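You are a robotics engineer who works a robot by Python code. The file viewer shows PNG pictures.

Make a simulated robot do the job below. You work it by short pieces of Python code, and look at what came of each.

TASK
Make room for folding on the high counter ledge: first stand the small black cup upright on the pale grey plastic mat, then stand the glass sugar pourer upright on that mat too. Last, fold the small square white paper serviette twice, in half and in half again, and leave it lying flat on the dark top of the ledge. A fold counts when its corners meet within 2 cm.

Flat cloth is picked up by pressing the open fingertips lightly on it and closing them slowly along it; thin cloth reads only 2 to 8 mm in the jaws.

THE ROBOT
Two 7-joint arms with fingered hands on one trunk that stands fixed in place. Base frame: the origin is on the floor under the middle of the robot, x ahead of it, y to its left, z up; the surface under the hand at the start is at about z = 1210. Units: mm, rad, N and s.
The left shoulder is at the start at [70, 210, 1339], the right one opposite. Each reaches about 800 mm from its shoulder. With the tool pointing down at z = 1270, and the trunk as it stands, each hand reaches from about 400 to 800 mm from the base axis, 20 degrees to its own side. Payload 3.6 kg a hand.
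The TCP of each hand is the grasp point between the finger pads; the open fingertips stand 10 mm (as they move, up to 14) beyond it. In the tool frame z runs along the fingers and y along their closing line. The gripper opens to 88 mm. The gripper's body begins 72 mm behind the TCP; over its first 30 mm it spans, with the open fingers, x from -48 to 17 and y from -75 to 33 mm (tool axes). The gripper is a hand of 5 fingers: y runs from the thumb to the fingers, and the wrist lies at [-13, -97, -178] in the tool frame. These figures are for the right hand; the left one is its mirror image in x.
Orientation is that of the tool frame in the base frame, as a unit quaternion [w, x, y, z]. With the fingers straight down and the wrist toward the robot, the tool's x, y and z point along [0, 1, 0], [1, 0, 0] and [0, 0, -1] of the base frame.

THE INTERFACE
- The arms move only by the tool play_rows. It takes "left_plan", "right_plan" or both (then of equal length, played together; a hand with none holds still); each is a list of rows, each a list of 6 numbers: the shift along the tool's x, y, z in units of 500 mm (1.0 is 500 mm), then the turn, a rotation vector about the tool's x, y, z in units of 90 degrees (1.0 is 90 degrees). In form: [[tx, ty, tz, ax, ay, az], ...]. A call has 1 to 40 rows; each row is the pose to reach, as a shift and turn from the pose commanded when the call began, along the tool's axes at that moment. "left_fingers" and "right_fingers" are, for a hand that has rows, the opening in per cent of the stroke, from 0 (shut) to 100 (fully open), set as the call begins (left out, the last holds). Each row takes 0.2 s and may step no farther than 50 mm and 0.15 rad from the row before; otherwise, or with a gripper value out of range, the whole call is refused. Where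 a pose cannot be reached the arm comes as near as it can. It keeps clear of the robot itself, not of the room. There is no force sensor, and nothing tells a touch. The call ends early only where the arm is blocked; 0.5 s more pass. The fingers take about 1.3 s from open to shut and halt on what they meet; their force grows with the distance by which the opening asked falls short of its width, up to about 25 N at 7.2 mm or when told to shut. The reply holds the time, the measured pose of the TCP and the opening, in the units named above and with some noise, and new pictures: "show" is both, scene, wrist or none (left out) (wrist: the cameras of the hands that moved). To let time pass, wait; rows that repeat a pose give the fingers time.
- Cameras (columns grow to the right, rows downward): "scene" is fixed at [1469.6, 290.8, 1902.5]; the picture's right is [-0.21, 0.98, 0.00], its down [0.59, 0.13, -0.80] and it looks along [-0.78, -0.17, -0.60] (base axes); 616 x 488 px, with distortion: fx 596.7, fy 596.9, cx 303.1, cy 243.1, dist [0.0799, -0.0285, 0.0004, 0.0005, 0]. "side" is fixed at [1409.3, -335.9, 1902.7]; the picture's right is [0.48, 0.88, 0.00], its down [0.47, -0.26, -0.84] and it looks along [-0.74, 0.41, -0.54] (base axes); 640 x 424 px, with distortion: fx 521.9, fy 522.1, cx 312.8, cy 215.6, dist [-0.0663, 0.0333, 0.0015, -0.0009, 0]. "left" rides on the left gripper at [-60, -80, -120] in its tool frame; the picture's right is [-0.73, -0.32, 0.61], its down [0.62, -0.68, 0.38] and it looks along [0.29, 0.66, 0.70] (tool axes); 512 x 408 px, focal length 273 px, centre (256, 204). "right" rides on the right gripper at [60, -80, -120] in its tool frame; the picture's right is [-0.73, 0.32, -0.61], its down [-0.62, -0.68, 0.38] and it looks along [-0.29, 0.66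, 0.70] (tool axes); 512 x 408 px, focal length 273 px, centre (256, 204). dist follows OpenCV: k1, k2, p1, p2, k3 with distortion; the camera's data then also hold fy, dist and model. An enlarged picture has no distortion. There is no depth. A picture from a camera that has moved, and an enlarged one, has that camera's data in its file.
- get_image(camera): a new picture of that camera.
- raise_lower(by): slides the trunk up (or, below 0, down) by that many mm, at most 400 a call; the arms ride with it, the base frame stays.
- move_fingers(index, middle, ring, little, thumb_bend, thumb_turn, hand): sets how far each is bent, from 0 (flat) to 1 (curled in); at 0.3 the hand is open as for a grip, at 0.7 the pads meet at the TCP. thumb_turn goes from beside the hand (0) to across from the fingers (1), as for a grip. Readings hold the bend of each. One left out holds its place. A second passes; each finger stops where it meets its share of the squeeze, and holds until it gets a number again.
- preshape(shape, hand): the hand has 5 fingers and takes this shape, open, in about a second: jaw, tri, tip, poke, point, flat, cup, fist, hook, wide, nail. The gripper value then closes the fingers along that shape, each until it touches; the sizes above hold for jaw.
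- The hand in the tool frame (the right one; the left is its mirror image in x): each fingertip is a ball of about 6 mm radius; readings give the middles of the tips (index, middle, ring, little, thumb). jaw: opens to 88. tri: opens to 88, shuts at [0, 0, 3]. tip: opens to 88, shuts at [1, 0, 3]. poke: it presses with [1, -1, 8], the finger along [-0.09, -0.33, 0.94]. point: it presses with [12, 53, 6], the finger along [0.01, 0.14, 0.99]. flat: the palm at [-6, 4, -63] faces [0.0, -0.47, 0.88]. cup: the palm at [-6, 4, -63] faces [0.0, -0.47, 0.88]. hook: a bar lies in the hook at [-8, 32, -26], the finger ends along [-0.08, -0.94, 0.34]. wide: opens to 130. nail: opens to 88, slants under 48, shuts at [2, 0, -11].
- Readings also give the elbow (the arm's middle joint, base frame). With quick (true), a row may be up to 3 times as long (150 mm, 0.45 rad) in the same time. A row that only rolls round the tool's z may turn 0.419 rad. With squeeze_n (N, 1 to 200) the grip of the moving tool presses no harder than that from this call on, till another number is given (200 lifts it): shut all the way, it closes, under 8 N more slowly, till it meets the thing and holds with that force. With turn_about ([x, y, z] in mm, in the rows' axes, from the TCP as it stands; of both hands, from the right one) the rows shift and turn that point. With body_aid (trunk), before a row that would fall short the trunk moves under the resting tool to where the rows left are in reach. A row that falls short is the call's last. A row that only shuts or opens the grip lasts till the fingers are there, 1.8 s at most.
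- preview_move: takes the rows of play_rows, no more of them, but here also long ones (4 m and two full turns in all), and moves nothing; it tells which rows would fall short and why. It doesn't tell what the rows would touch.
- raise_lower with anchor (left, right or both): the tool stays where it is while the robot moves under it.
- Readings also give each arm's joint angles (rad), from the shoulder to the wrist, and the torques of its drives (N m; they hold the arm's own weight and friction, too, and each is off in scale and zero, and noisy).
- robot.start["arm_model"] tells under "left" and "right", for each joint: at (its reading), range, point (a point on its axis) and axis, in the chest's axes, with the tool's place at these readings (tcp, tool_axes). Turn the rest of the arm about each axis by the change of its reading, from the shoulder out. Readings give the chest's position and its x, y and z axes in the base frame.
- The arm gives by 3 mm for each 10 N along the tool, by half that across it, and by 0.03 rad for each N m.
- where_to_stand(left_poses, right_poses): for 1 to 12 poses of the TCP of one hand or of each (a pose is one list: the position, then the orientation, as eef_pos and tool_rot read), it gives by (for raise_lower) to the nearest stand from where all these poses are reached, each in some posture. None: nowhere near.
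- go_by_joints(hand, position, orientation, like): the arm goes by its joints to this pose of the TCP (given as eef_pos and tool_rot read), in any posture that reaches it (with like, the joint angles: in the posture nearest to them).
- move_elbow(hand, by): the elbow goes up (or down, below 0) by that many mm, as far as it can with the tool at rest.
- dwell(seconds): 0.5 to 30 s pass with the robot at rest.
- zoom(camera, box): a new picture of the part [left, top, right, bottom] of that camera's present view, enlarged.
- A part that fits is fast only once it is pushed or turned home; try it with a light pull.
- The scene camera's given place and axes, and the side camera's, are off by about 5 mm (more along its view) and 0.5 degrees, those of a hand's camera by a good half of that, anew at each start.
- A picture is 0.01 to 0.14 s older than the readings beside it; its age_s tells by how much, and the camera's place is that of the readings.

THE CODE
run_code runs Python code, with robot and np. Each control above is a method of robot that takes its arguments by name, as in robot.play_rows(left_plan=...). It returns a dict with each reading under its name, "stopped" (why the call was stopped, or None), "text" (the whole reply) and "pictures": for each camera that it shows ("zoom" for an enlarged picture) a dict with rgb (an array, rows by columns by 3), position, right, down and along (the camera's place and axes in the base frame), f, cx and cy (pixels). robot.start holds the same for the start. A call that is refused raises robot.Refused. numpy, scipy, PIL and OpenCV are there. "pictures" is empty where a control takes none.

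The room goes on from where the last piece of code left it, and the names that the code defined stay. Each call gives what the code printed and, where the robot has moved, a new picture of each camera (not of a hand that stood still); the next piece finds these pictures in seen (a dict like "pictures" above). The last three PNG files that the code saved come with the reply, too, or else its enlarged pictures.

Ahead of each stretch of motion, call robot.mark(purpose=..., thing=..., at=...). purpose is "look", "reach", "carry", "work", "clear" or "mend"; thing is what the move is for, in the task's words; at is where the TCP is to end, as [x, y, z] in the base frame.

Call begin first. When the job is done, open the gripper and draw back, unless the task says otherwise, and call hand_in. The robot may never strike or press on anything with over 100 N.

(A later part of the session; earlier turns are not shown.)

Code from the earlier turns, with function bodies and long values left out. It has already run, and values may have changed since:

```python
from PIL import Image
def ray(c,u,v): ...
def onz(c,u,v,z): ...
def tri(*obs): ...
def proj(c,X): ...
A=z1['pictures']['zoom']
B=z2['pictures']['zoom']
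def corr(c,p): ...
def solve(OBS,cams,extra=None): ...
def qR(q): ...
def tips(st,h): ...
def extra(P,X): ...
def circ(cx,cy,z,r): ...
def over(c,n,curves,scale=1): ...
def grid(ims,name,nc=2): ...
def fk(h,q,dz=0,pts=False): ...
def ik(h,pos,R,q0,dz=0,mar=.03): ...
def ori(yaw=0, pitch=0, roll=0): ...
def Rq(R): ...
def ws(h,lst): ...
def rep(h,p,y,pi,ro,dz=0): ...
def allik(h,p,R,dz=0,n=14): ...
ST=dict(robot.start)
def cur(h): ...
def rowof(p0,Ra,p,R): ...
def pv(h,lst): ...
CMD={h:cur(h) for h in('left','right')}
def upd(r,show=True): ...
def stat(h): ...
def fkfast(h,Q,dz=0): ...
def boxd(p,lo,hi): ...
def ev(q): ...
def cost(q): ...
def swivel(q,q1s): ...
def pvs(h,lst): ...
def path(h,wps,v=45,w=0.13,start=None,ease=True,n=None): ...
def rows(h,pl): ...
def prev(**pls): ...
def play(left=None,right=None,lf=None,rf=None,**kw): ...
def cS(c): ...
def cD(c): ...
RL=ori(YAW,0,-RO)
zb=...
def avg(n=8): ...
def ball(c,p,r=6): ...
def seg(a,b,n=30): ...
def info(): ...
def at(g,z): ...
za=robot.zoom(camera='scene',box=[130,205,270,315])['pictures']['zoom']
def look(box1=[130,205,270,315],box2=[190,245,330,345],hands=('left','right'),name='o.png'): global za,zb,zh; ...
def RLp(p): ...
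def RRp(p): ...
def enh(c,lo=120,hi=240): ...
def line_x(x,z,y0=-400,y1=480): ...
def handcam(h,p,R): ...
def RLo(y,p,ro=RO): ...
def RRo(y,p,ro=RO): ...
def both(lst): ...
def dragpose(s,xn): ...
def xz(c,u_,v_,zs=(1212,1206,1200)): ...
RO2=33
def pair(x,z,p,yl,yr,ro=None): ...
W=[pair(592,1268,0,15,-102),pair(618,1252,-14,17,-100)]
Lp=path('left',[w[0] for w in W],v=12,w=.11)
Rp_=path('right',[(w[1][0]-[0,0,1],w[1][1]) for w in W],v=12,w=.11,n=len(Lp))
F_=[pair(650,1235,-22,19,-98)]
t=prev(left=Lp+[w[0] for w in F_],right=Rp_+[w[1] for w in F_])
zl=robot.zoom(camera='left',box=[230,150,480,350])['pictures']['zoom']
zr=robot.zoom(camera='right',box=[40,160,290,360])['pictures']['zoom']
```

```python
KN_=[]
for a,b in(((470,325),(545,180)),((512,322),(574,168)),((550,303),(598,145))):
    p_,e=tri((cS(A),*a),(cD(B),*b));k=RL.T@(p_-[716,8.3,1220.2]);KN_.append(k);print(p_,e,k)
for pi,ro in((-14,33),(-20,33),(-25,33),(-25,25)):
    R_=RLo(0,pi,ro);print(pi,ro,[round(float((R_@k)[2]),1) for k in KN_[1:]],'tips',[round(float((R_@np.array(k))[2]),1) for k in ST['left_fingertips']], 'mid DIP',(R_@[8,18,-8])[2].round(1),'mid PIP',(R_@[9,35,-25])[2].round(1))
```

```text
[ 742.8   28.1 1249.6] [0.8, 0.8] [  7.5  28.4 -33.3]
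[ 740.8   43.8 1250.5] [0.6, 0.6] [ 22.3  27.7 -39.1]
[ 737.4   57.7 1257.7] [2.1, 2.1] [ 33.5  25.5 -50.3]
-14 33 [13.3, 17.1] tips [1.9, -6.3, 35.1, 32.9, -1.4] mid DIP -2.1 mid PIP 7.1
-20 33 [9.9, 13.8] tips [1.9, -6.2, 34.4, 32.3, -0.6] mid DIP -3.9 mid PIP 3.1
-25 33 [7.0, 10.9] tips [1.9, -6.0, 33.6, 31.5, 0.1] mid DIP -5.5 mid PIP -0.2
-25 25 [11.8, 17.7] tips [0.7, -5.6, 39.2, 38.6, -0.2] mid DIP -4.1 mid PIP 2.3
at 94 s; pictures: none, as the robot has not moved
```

```python
Lp=path('left',[([631,17,1243],RLo(0,-20,RO2)),([641,17,1231],RLo(0,-24,RO2))],v=10,w=.08)
Rp_=path('right',[([630,-100,1242],RRo(0,-20,RO2)),([639,-100.5,1230],RRo(0,-24,RO2))],v=10,w=.08,n=len(Lp))
t=prev(left=Lp,right=Rp_);print(len(Lp),t)
if t.startswith('every'):
    r=play(left=Lp,right=Rp_);info()
    def look2(bl=[200,130,500,370],br=[10,130,310,370],**k):
        global za,zb,zl,zr
        za=robot.zoom(camera='scene',box=k.get('b1',[150,195,290,306]))['pictures']['zoom'];zb=robot.zoom(camera='side',box=k.get('b2',[180,225,320,318]))['pictures']['zoom']
        zl=robot.zoom(camera='left',box=bl)['pictures']['zoom'];zr=robot.zoom(camera='right',box=br)['pictures']['zoom']
        grid([Image.fromarray(c['rgb']) for c in(za,zb,zl,zr)],'o.png')
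    look2()
```

```text
6 every row is in reach
left [ 642.1   16.6 1232.1] err [ 1.1 -0.4  1.1] ang 0.19 w 0.2 q [1.7, 0.35, -1.59, 1.04, 1.84, -1.14, 0.96] elb [365.8, 287.4, 1375.4] t 97.0
right [ 637.8  -99.9 1231.5] err [-1.2  0.6  1.5] ang 0.22 w 0.0 q [1.46, 0.5, -1.1, 1.13, -1.63, 1.4, -2.26] elb [354.8, -333.6, 1319.0] t 97.0
    left tq [16.68, -0.3, 4.9, -0.07, 0.14, 0.36, -0.02] tips [ 642.6    7.6 1234. ] [ 634.1   14.3 1232.1] [-8.6, -0.3, 3.3] [-0.1, -7.3, 4.0]
    right tq [15.06, 0.96, 4.57, 1.93, 0.04, -0.3, -0.01] tips [ 637.2  -91.4 1233.2] [ 631.7  -97.7 1230.4] [7.8, -1.3, 3.5] [-0.1, -5.1, 4.1]
at 97 s; pictures: scene, right, left, side, o.png
```

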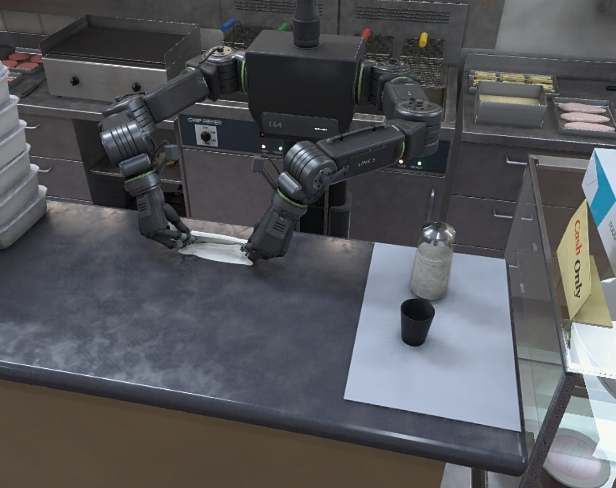

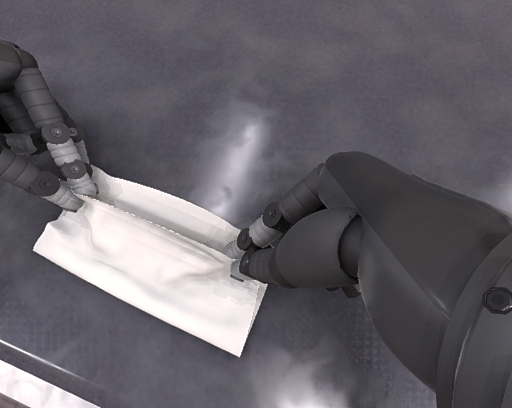

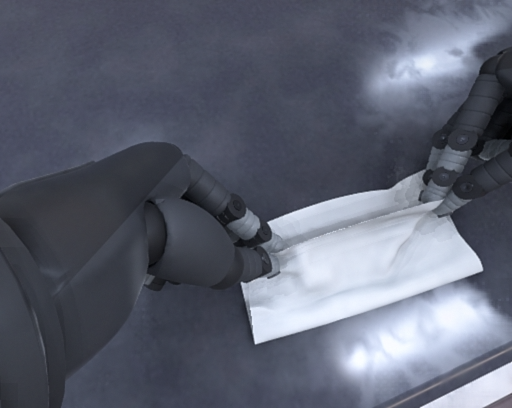

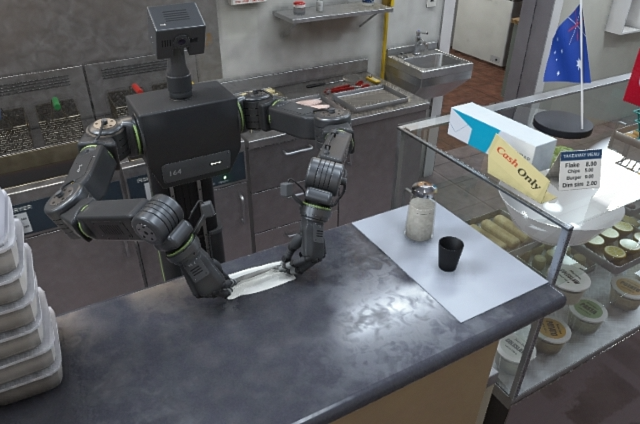

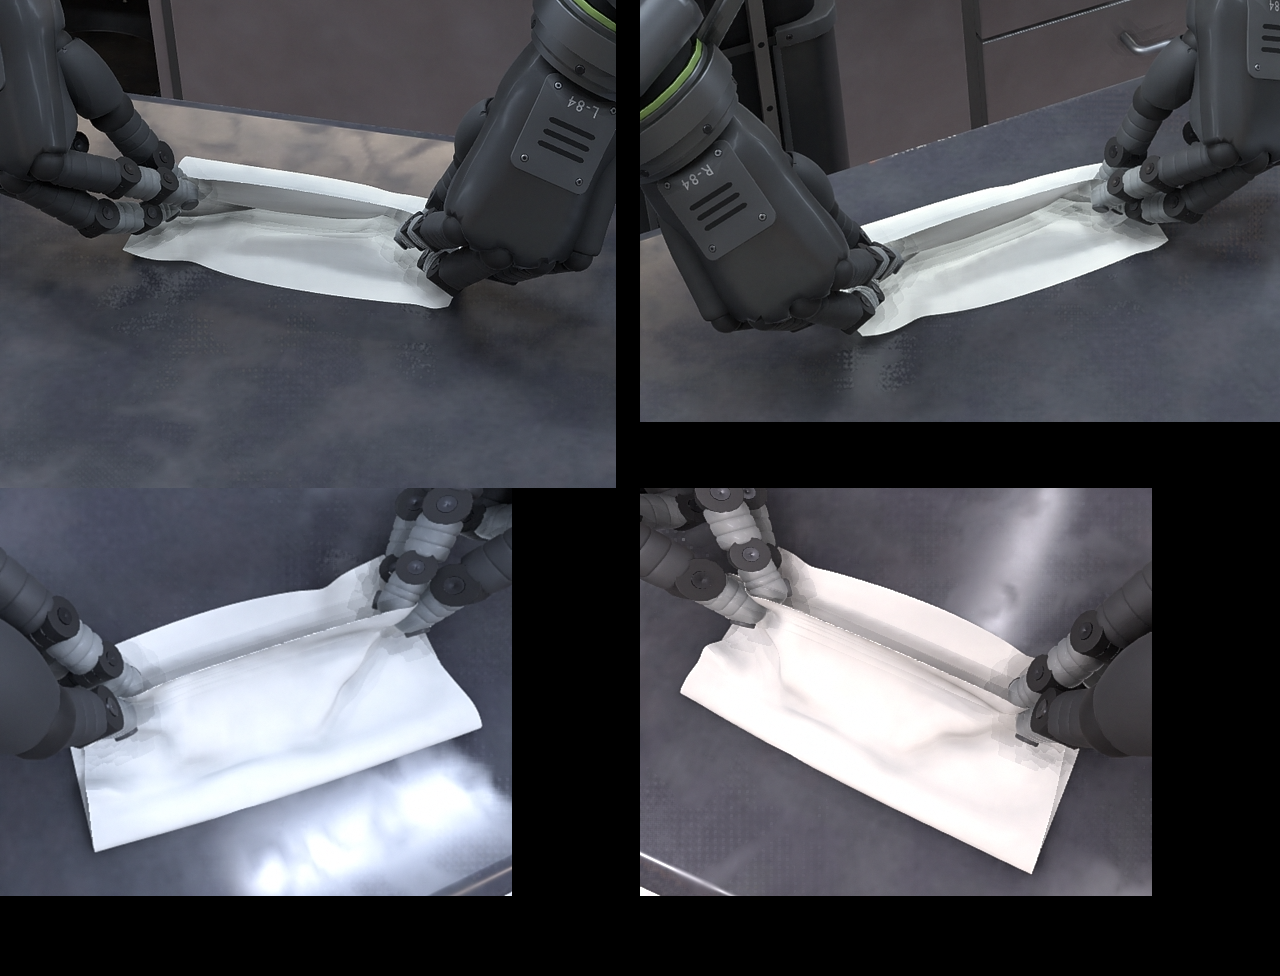

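```python
print('far L',tri((cS(za),449,307),(cD(zb),528,239)),'far R',tri((cS(za),123,249),(cD(zb),222,335)))
print('fold L',tri((zl,95,364),(zr,41,204)),'fold R',tri((zl,482,237),(zr,392,386),(cS(za),184,157)))
print('held edge',onz(zl,270,158,1238),onz(cS(za),300,192,1238),onz(zl,270,158,1242),onz(cS(za),300,192,1242))
print('far edge',onz(zl,230,108,1212),onz(cS(za),300,292,1212))
```

```text
far L (array([ 663.8,   30.6, 1216.1]), [0.5, 0.5]) far R (array([ 659.5, -114. , 1218.3]), [0.0, 0.0])
fold L (array([ 597. ,   36.1, 1208.4]), [1.8, 1.8]) fold R (array([ 586.6, -114.7, 1213.4]), [3.2, 2.2, 1.2])
held edge [ 640.4  -39.6 1238. ] [ 629.6  -43.8 1238. ] [ 640.   -37.7 1242. ] [ 634.7  -41.8 1242. ]
far edge [ 667.4  -46.5 1212. ] [ 663.7  -34.5 1212. ]
at 97 s; pictures: none, as the robot has not moved
```

```python
robot.mark(purpose='clear',thing='white paper serviette',at=[665,-104,1262])
upd(robot.move_fingers(thumb_bend=0.52,hand='left'));upd(robot.move_fingers(thumb_bend=0.52,hand='right'));info()
l0=CMD['left'];r0=CMD['right']
dd=[(5,0,1),(13,1,2),(21,2,4)]
r=play(left=[(l0[0]+[a,b,c],l0[1]) for a,b,c in dd],right=[(r0[0]+[a,-b,c],r0[1]) for a,b,c in dd]);info()
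look2()
```

```text
left tq [16.58, -0.69, 4.98, 0.14, 0.07, 0.31, -0.01] tips [ 637.9   12.6 1237.5] [ 614.4   17.5 1239.1] [-5.2, -6.1, -0.6] [3.4, -28.2, 3.5]
    right tq [15.19, -0.23, 4.92, 1.88, 0.07, -0.37, -0.03] tips [ 632.3  -95.8 1237.3] [ 620.9  -98.3 1233.3] [5.1, -7.3, -0.2] [-1.5, -16.0, 5.4]
left [ 660.9   16.8 1235.7] err [-1.1 -2.2  0.7] ang 0.19 w 8.5 q [1.7, 0.28, -1.56, 0.87, 1.86, -1.18, 0.87] elb [372.0, 267.9, 1371.8] t 101.2
right [ 658.1 -105.1 1234.8] err [-1.9 -2.6  0.8] ang 0.22 w 6.5 q [1.54, 0.44, -1.2, 0.96, -1.54, 1.36, -2.35] elb [361.7, -316.3, 1336.6] t 101.2
    left tq [17.78, -0.09, 4.14, 0.21, 0.05, 0.36, 0.04] tips [ 656.7   12.8 1241.2] [ 633.2   17.7 1242.8] [-5.2, -6.1, -0.6] [3.4, -28.2, 3.5]
    right tq [16.47, -0.47, 4.14, 1.57, 0.01, -0.44, -0.04] tips [ 652.7 -100.9 1240.5] [ 632.5 -106.1 1241.5] [5.1, -7.3, -0.2] [-3.3, -26.1, 3.1]
at 101 s; pictures: scene, right, left, side, o.png
```

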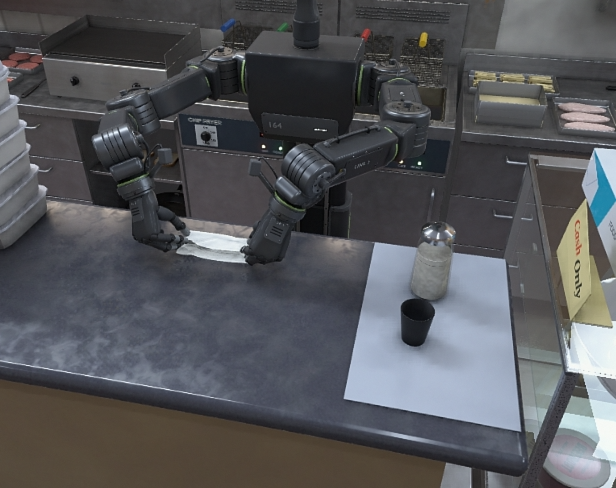

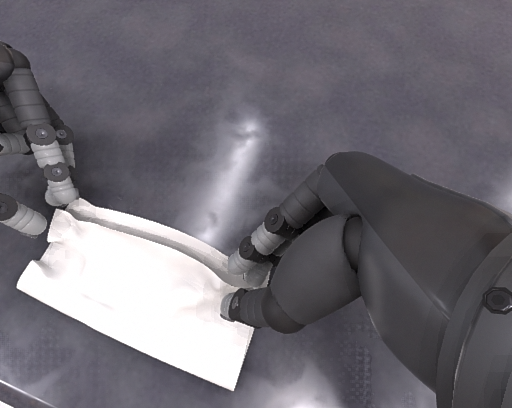

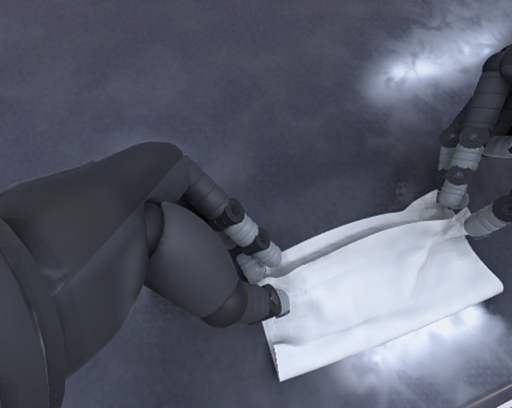

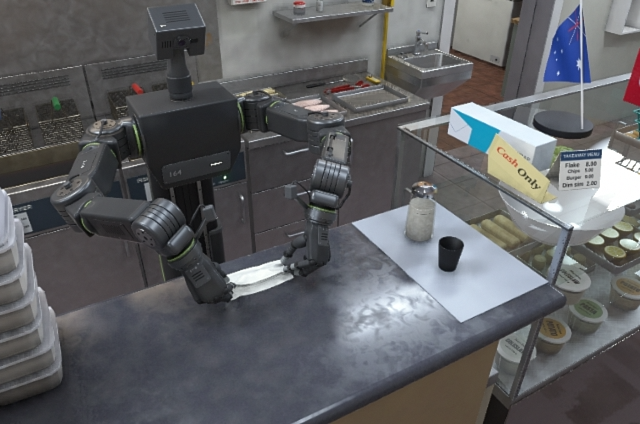

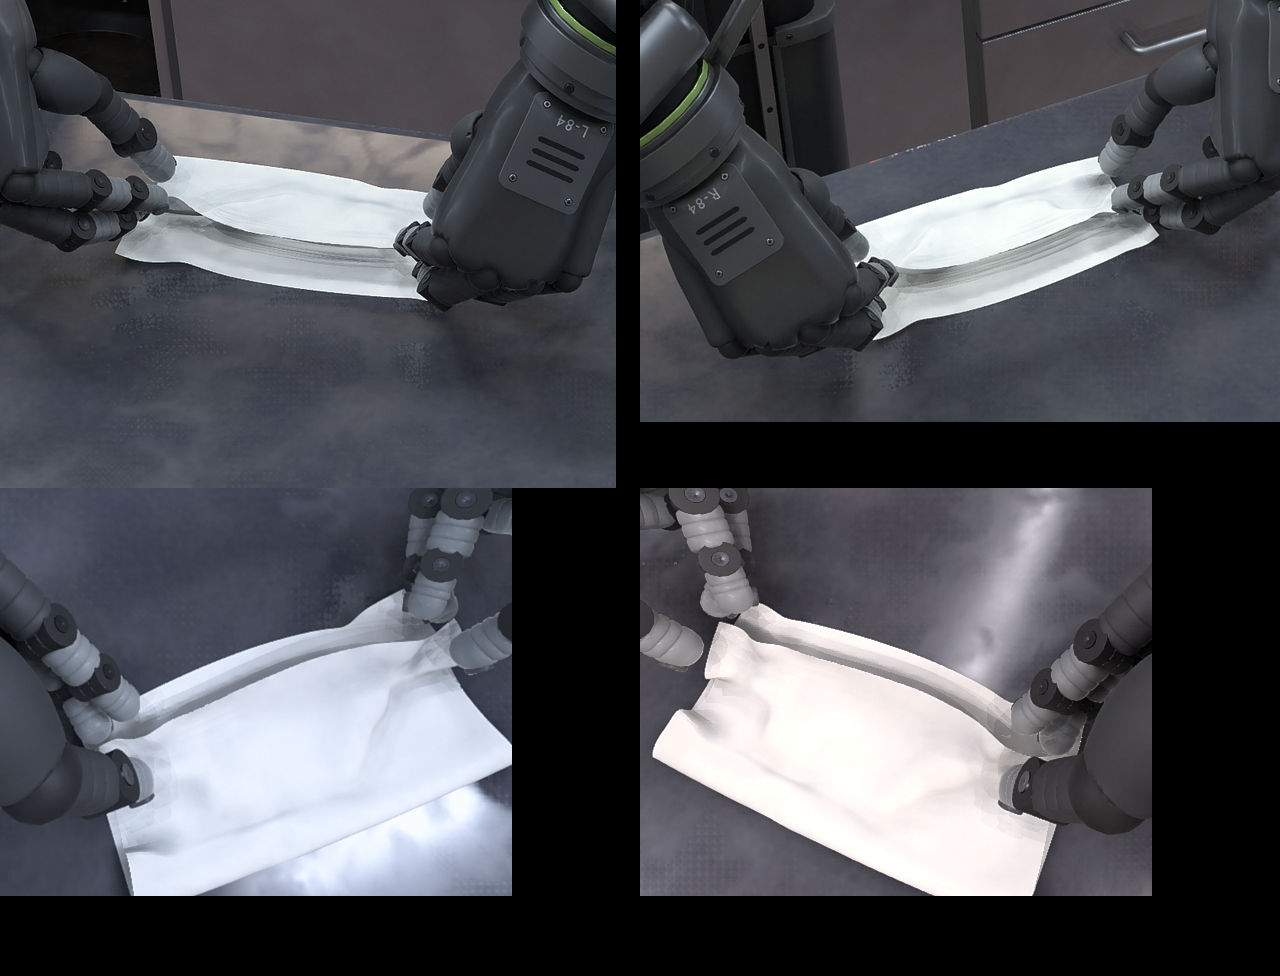

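```python
l0=CMD['left'];r0=CMD['right']
Lp=path('left',[(l0[0]+[6,5,8],l0[1]),([660,40,1285],RLo(0,-8,26))],v=22)
Rp_=path('right',[(r0[0]+[6,-5,8],r0[1]),([655,-125,1285],RRo(0,-8,26))],v=22,n=len(Lp))
r=play(left=Lp,right=Rp_)
look2(bl=[230,170,512,395],br=[0,170,282,395],b1=[160,205,275,296],b2=[200,235,315,311])
```

```text
left [ 661.5   38.7 1285.1] err [ 1.5 -1.3  0.1] ang 0.35 w 8.5 q [1.84, 0.41, -1.65, 1.17, 1.68, -1.05, 0.97] elb [351.5, 308.6, 1414.8] t 103.0
right [ 653.  -126.2 1286.8] err [-2.  -1.2  1.8] ang 0.3 w 7.9 q [1.74, 0.62, -1.47, 1.26, -1.52, 1.16, -2.3] elb [332.2, -365.5, 1387.2] t 103.0
at 103 s; pictures: scene, right, left, side, o.png
```

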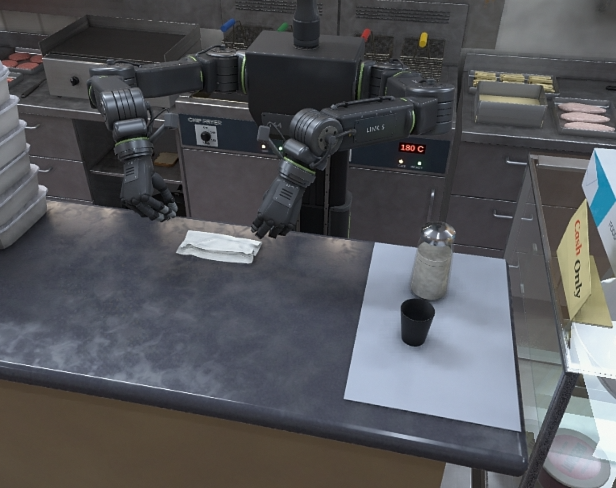

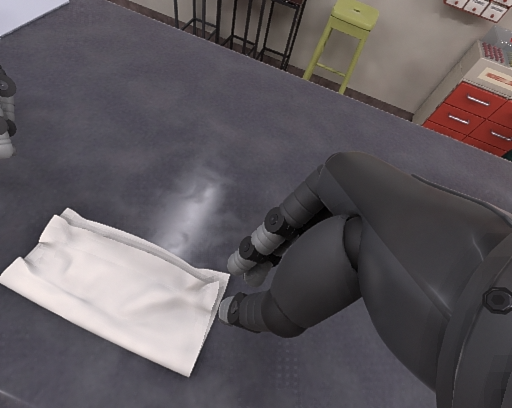

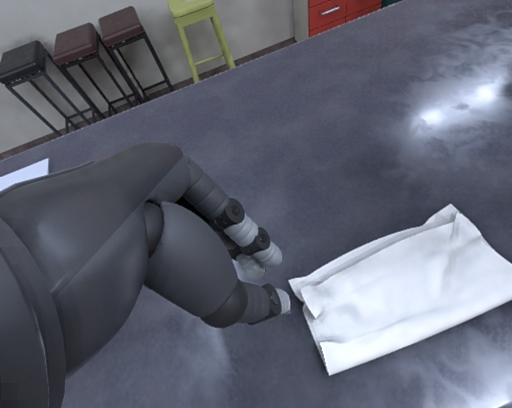

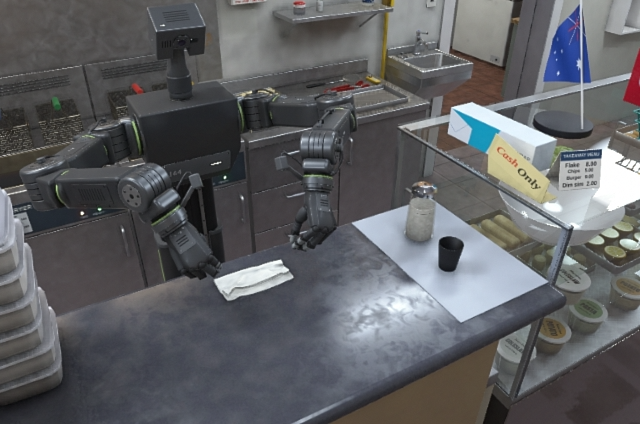

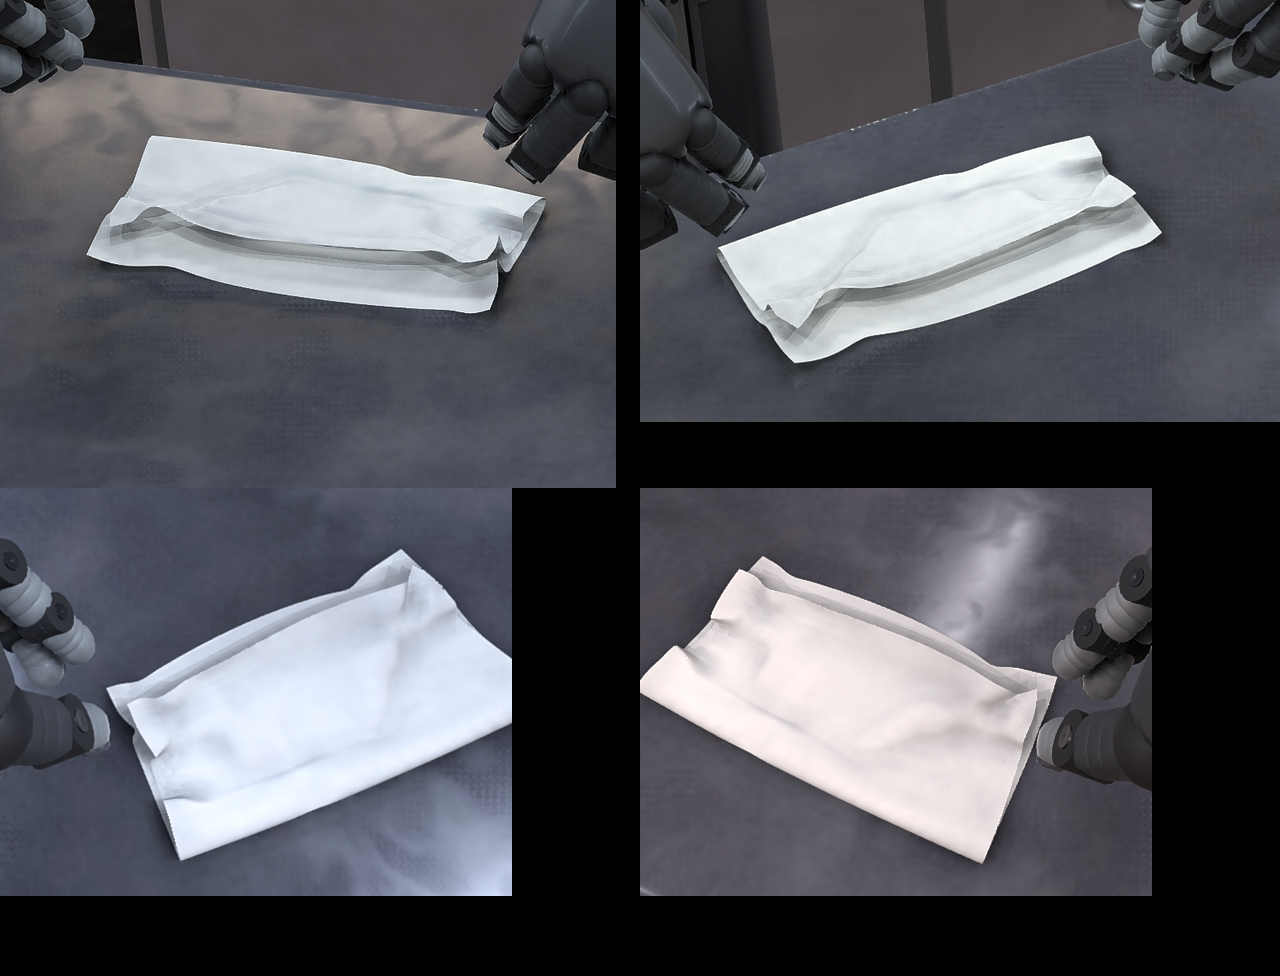

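```python
a_,b_=cS(za),cD(zb)
pts={'botL':[(a_,490,310),(b_,522,233),(zl,107,201),(zr,123,68)],
'botR':[(a_,87,255),(b_,155,362),(zl,402,61),(zr,416,189)],
'topL':[(a_,494,259),(b_,496,193),(zl,127,215),(zr,101,81)],
'topR':[(a_,110,227),(b_,158,329),(zl,412,79),(zr,397,201)],
'foldL':[(a_,545,197),(b_,450,136),(zl,181,372)],
'foldR':[(a_,151,136),(b_,78,249),(zr,343,375)]}
C1={}
for k,o_ in pts.items():
    C1[k]=tri(*o_[:2])[0];print(k,tri(*o_[:2]),tri(*o_))
print(np.linalg.norm(C1['botL']-C1['topL']),np.linalg.norm(C1['botR']-C1['topR']))
print('top edge hump',tri((a_,155,206),(b_,195,289)))
for z in(1218,1222,1226):print(z,onz(a_,300,243,z),onz(zl,260,150,z),'| fold',onz(a_,330,158,z),onz(zl,340,305,z))
```

```text
botL (array([ 659.8,   28.1, 1216.7]), [0.0, 0.0]) (array([ 659.4,   27.7, 1215.1]), [0.9, 1.2, 2.5, 3.3])
botR (array([ 662.5, -116.2, 1218.2]), [0.1, 0.1]) (array([ 662.4, -116.6, 1217.3]), [0.5, 0.9, 2.9, 2.9])
topL (array([ 644.2,   25.4, 1225.9]), [0.3, 0.3]) (array([ 647.1,   24. , 1226.6]), [2.6, 1.2, 2.8, 4.1])
topR (array([ 652.8, -110.9, 1223.8]), [0.1, 0.1]) (array([ 652.4, -111.3, 1222.4]), [0.9, 0.9, 3.0, 2.9])
foldL (array([ 595.3,   29.8, 1217.5]), [0.2, 0.2]) (array([ 595.3,   30. , 1217.5]), [0.3, 0.3, 0.4])
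foldR (array([ 592.7, -119.2, 1219.2]), [0.1, 0.1]) (array([ 589.2, -120.4, 1216.7]), [0.4, 2.1, 1.8])
18.37121054153685 12.398538741278575
top edge hump (array([ 649. ,  -94.8, 1232.6]), [0.2, 0.2])
1218 [ 640.   -46.4 1218. ] [ 654.2  -38.4 1218. ] | fold [ 589.7  -52.1 1218. ] [ 593.7  -30.8 1218. ]
1222 [ 644.8  -44.4 1222. ] [ 653.2  -37.  1222. ] | fold [ 594.9  -50.1 1222. ] [ 593.8  -29.5 1222. ]
1226 [ 649.7  -42.4 1226. ] [ 652.2  -35.5 1226. ] | fold [ 600.  -48. 1226.] [ 593.9  -28.2 1226. ]
at 103 s; pictures: none, as the robot has not moved
```

```python
ZS=1211.6
def tcp_for(pt,R,loc,rad=6):return np.array(pt,float)+[0,0,rad]-R@np.array(loc,float)
RLs=RLo(0,-22,22);RRs=RRo(0,-22,22);IDX=[0,19.5,3.2]
fL=np.array([636,15,0.]);fR=np.array([642,-101,0.])
robot.mark(purpose='reach',thing='white paper serviette',at=tcp_for(at(fR,ZS),RRs,IDX).tolist())
upd(robot.preshape(shape='tip',hand='left'));upd(robot.preshape(shape='tip',hand='right'))
Lp=path('left',[(tcp_for(at(fL-[3,0,0],ZS+32),RLs,IDX),RLs)],v=14,w=.08);Rp_=path('right',[(tcp_for(at(fR-[3,0,0],ZS+32),RRs,IDX),RRs)],v=14,w=.08,n=len(Lp))
for d,h_ in((-2,20),(-1,10),(0,4),(0,1)):
    Lp.append((tcp_for(at(fL+[d,0,0],ZS+h_),RLs,IDX),RLs));Rp_.append((tcp_for(at(fR+[d,0,0],ZS+h_-1),RRs,IDX),RRs))
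t=prev(left=Lp,right=Rp_);print(len(Lp),t)
if t.startswith('every'):
    r=play(left=Lp,right=Rp_,lf=30,rf=30,squeeze_n=200);info()
    look2(b1=[160,205,275,296],b2=[200,235,315,311])
```

```text
11 every row is in reach
left [ 618.3   16.7 1228.6] err [-0.7  0.5 -0.1] ang 0.16 w 26.3 q [1.78, 0.35, -1.66, 1.17, 1.75, -1.2, 1.01] elb [363.4, 287.7, 1395.4] t 107.5
right [ 623.9 -104.9 1227.9] err [-1.1 -2.7  0.2] ang 0.2 w 25.1 q [1.81, 0.53, -1.72, 1.21, -1.31, 1.2, -2.29] elb [342.2, -337.5, 1396.1] t 107.5
    left tq [15.8, -0.41, 4.93, -0.81, -0.1, 0.3, -0.05] tips [ 634.3   15.1 1219.1] [ 598.5   16.1 1234.5] [-0.5, 18.4, 3.2] [0.2, -20.6, 2.0]
    right tq [14.75, 0.06, 4.94, -0.66, -0.13, -0.41, 0.02] tips [ 640.6 -104.  1218. ] [ 603.7 -103.8 1233. ] [-0.2, 19.2, 3.0] [-0.1, -20.6, 3.0]
at 108 s; pictures: scene, right, left, side, o.png
```

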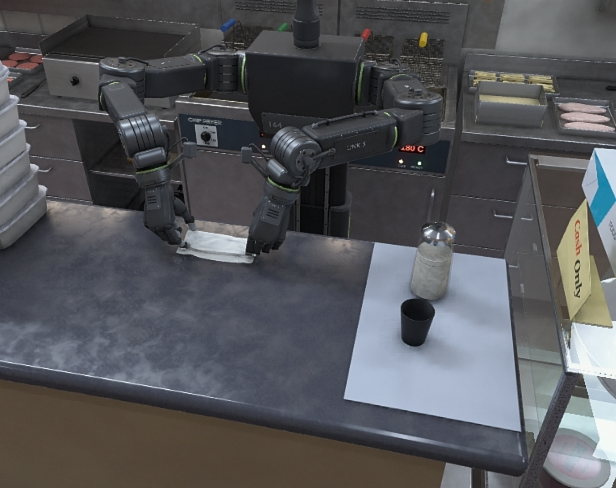

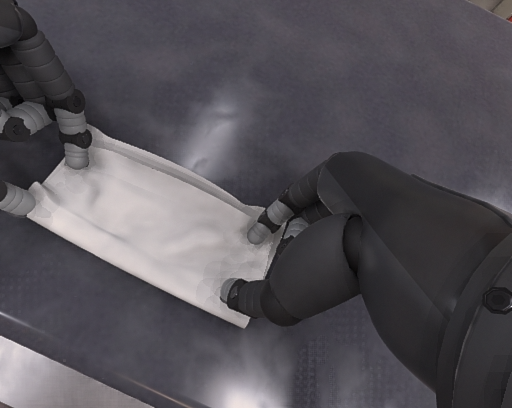

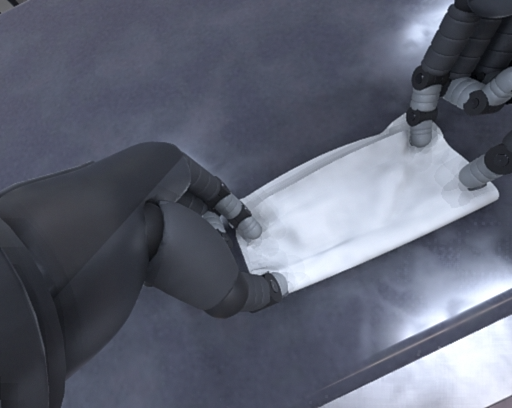

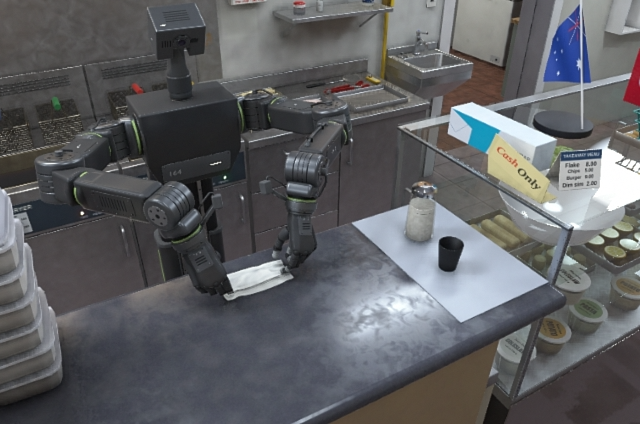

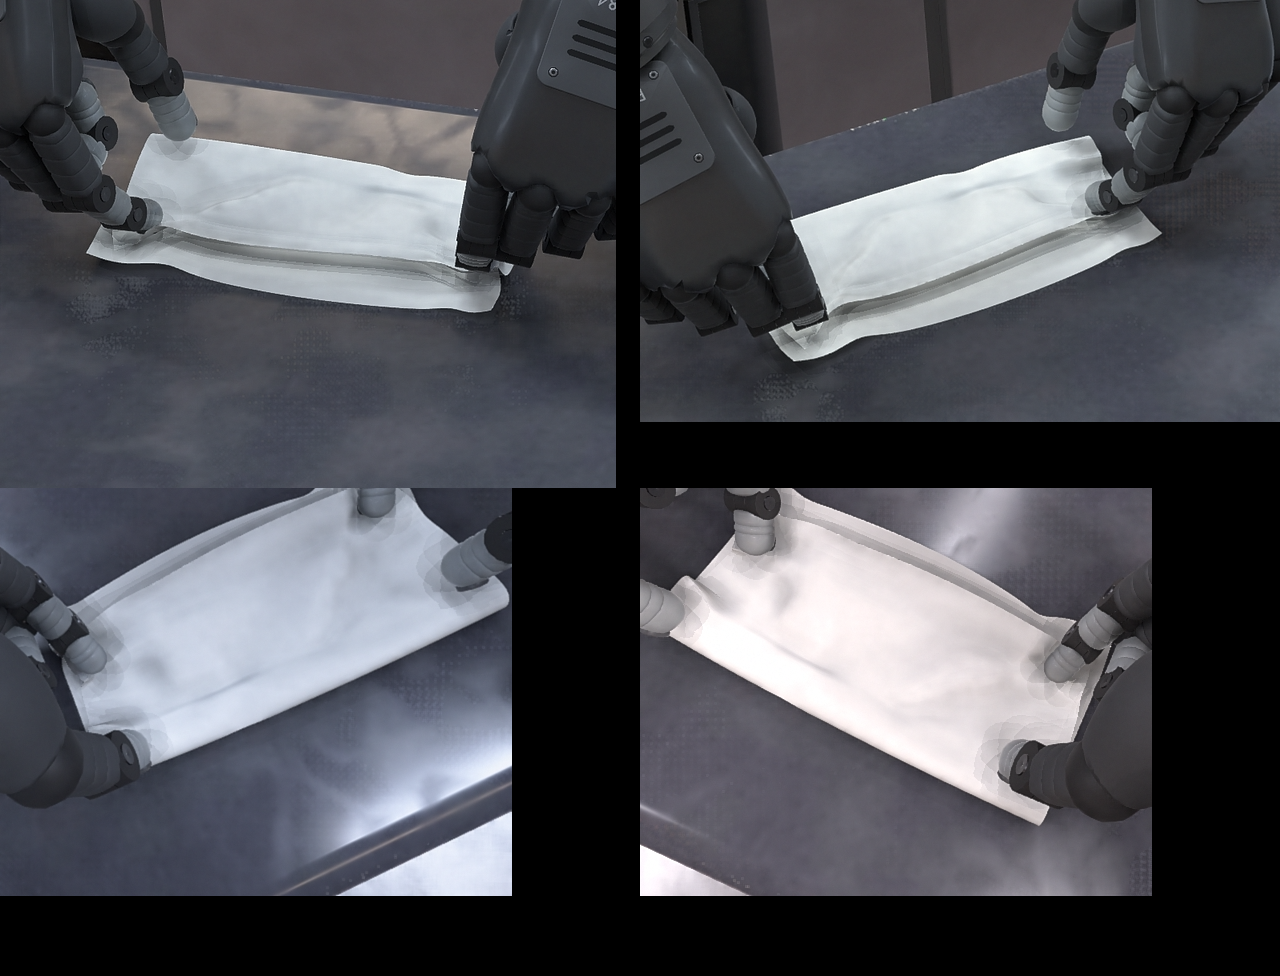

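```python
robot.mark(purpose='work',thing='white paper serviette',at=(CMD['right'][0]+[9,0,0]).tolist())
l0=CMD['left'];r0=CMD['right']
ds=[2,4.5,7,9]
r=play(left=[(l0[0]+[d,0.1*d,0],l0[1]) for d in ds],right=[(r0[0]+[d*.9,0,0],r0[1]) for d in ds]);info()
look2(b1=[160,205,275,296],b2=[200,235,315,311])
```

```text
left [ 626.9   17.1 1228.1] err [-1.1  0.  -0.6] ang 0.16 w 26.3 q [1.77, 0.32, -1.66, 1.1, 1.76, -1.21, 0.97] elb [361.8, 280.0, 1390.6] t 108.8
right [ 632.4 -104.1 1228.8] err [-0.7 -1.9  1.1] ang 0.17 w 25.1 q [1.8, 0.5, -1.71, 1.15, -1.3, 1.21, -2.32] elb [347.2, -327.9, 1397.3] t 108.8
    left tq [16.15, -0.64, 4.72, -0.41, -0.06, 0.31, 0.0] tips [ 642.9   15.5 1218.6] [ 607.1   16.5 1234. ] [-0.5, 18.4, 3.2] [0.2, -20.6, 2.0]
    right tq [15.14, -1.06, 5.21, -0.64, -0.04, -0.35, 0.05] tips [ 649.1 -103.2 1218.9] [ 612.3 -103.  1233.9] [-0.2, 19.2, 3.0] [-0.1, -20.6, 3.0]
at 109 s; pictures: scene, right, left, side, o.png
```

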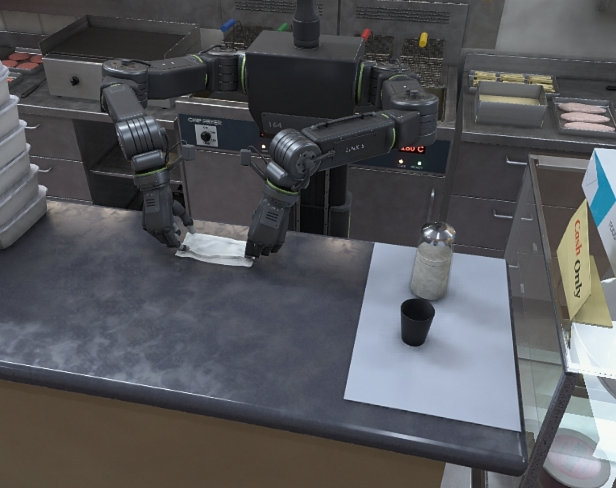

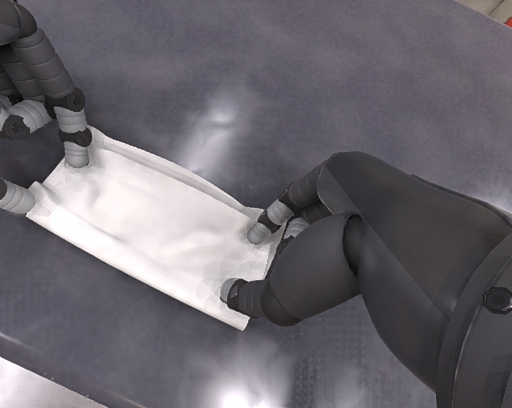

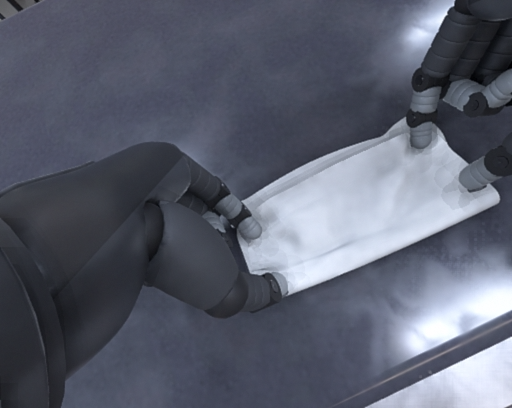

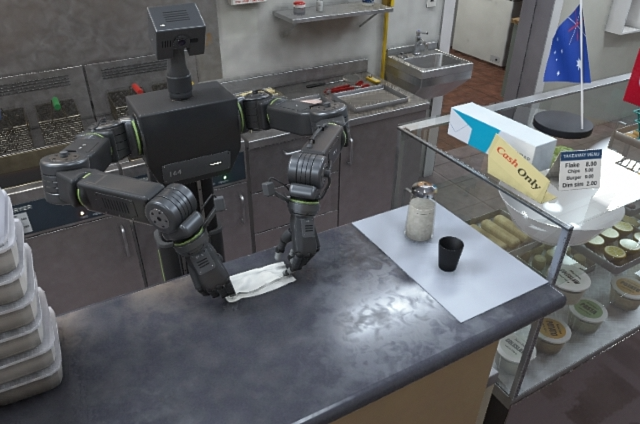

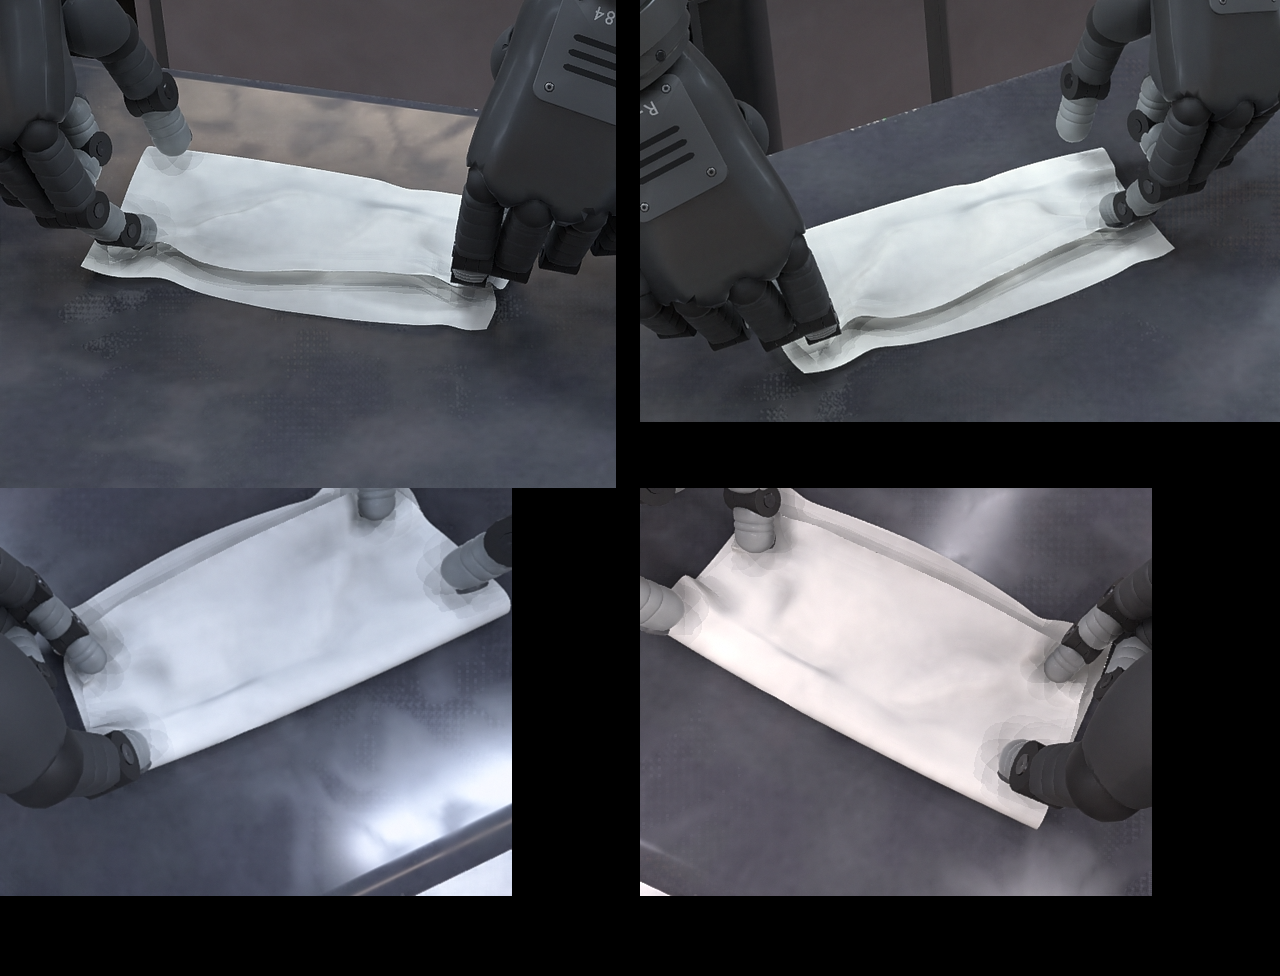

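```python
fL=np.array([644.5,16,0.]);fR=np.array([650,-101,0.])
IDXR=[0,23.5,3.2]
Lp=[];Rp_=[]
for k,(p,h_) in enumerate(((-18,1),(-13,.8),(-8,.4),(-4,0),(-1.3,-1.2))):
    Ra=RLo(0,p,22);Rb=RRo(0,p,22)
    Lp.append((tcp_for(at(fL,ZS+h_),Ra,IDX),Ra));Rp_.append((tcp_for(at(fR,ZS+h_-1.2),Rb,IDXR),Rb))
t=prev(left=Lp,right=Rp_);print(len(Lp),t)
if t.startswith('every'):
    r=play(left=Lp,right=Rp_,rf=40);info()
    look2(b1=[160,205,275,296],b2=[200,235,315,311],bl=[215,90,512,330],br=[0,90,297,330])
```

```text
5 every row is in reach
left [ 625.5   16.8 1221. ] err [ 0.4 -0.4  1.2] ang 0.28 w 26.7 q [1.82, 0.48, -1.78, 1.52, 1.35, -0.89, 1.32] elb [347.8, 328.2, 1399.8] t 110.4
right [ 625.2 -103.9 1221.6] err [-1.4 -1.7  2.9] ang 0.24 w 35.0 q [1.83, 0.69, -1.79, 1.59, -1.72, 0.86, -2.0] elb [316.9, -381.4, 1396.3] t 110.4
    left tq [13.13, -0.17, 4.8, -0.22, -0.1, 0.23, 0.03] tips [ 643.7   15.5 1217.2] [ 604.9   16.2 1219.5] [0.0, 18.3, 3.7] [0.2, -20.6, 2.0]
    right tq [12.09, -0.74, 4.76, -0.3, -0.15, -0.23, 0.03] tips [ 648.6 -102.8 1218.5] [ 601.3 -103.  1219.4] [0.2, 23.5, 2.8] [-0.3, -23.8, 2.9]
at 110 s; pictures: scene, right, left, side, o.png
```

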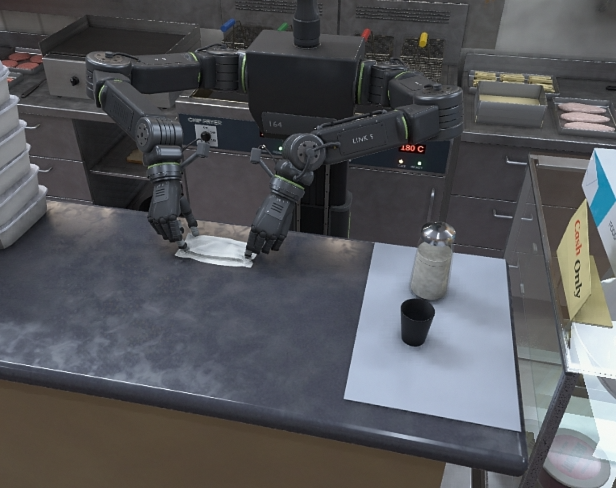

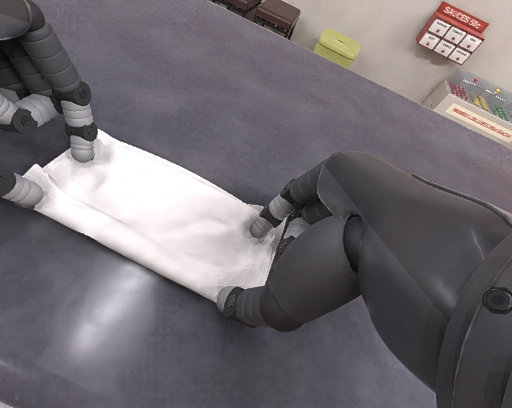

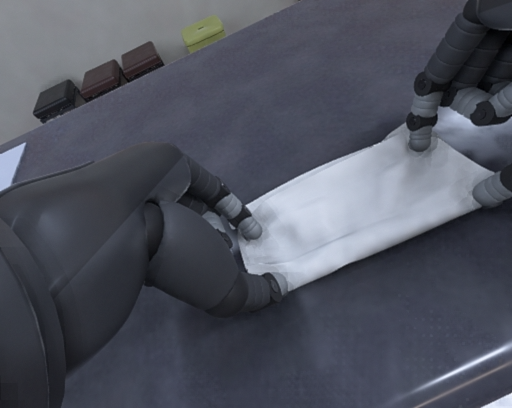

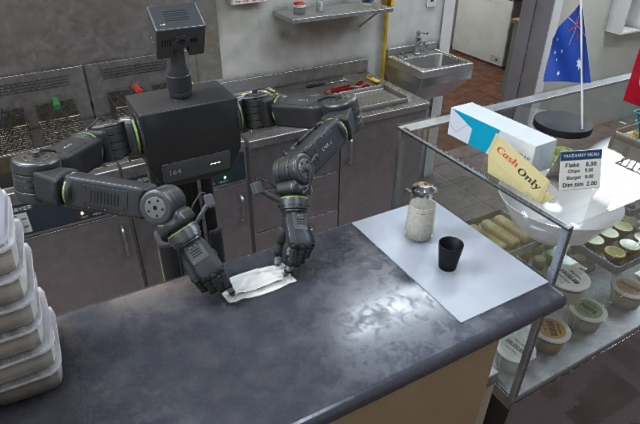

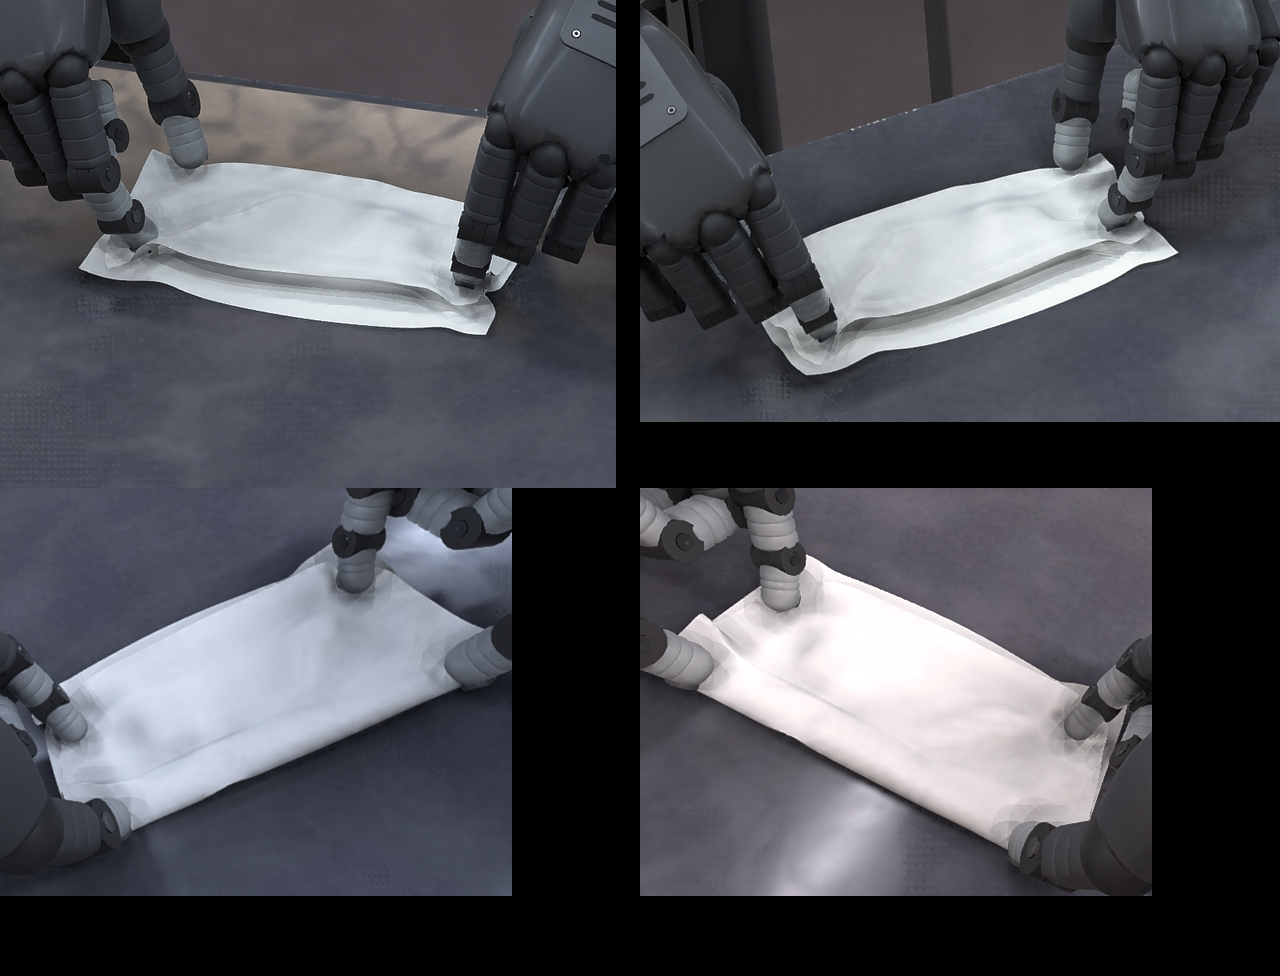

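```python
print(ST['left_bend'],ST['right_bend'])
bl_,br_=ST['left_bend'][0],ST['right_bend'][0]
upd(robot.move_fingers(index=round(bl_-0.12,2),hand='left'));upd(robot.move_fingers(index=round(br_-0.09,2),hand='right'));info()
print(ST['left_bend'],ST['right_bend'])
look2(b1=[160,205,275,296],b2=[200,235,315,311],bl=[215,90,512,330],br=[0,90,297,330])
```

```text
[0.58, 0.93, 0.95, 0.96, 0.58, 1.0] [0.53, 0.93, 0.95, 0.96, 0.55, 1.0]
    left tq [13.72, -0.63, 4.9, -0.45, -0.14, 0.14, -0.04] tips [ 657.8   15.3 1218.1] [ 606.9   16.8 1219.2] [-1.0, 32.4, 2.5] [0.5, -18.5, 1.8]
    right tq [12.13, -1.02, 4.29, -0.33, 0.13, 0.05, -0.13] tips [ 655.5 -100.7 1218.1] [ 601.5 -103.1 1219.2] [2.2, 30.2, 3.9] [-0.3, -23.8, 2.9]
[0.46, 0.93, 0.95, 0.96, 0.58, 1.0] [0.47, 0.93, 0.95, 0.96, 0.5, 1.0]
at 114 s; pictures: scene, left, side, o.png
```

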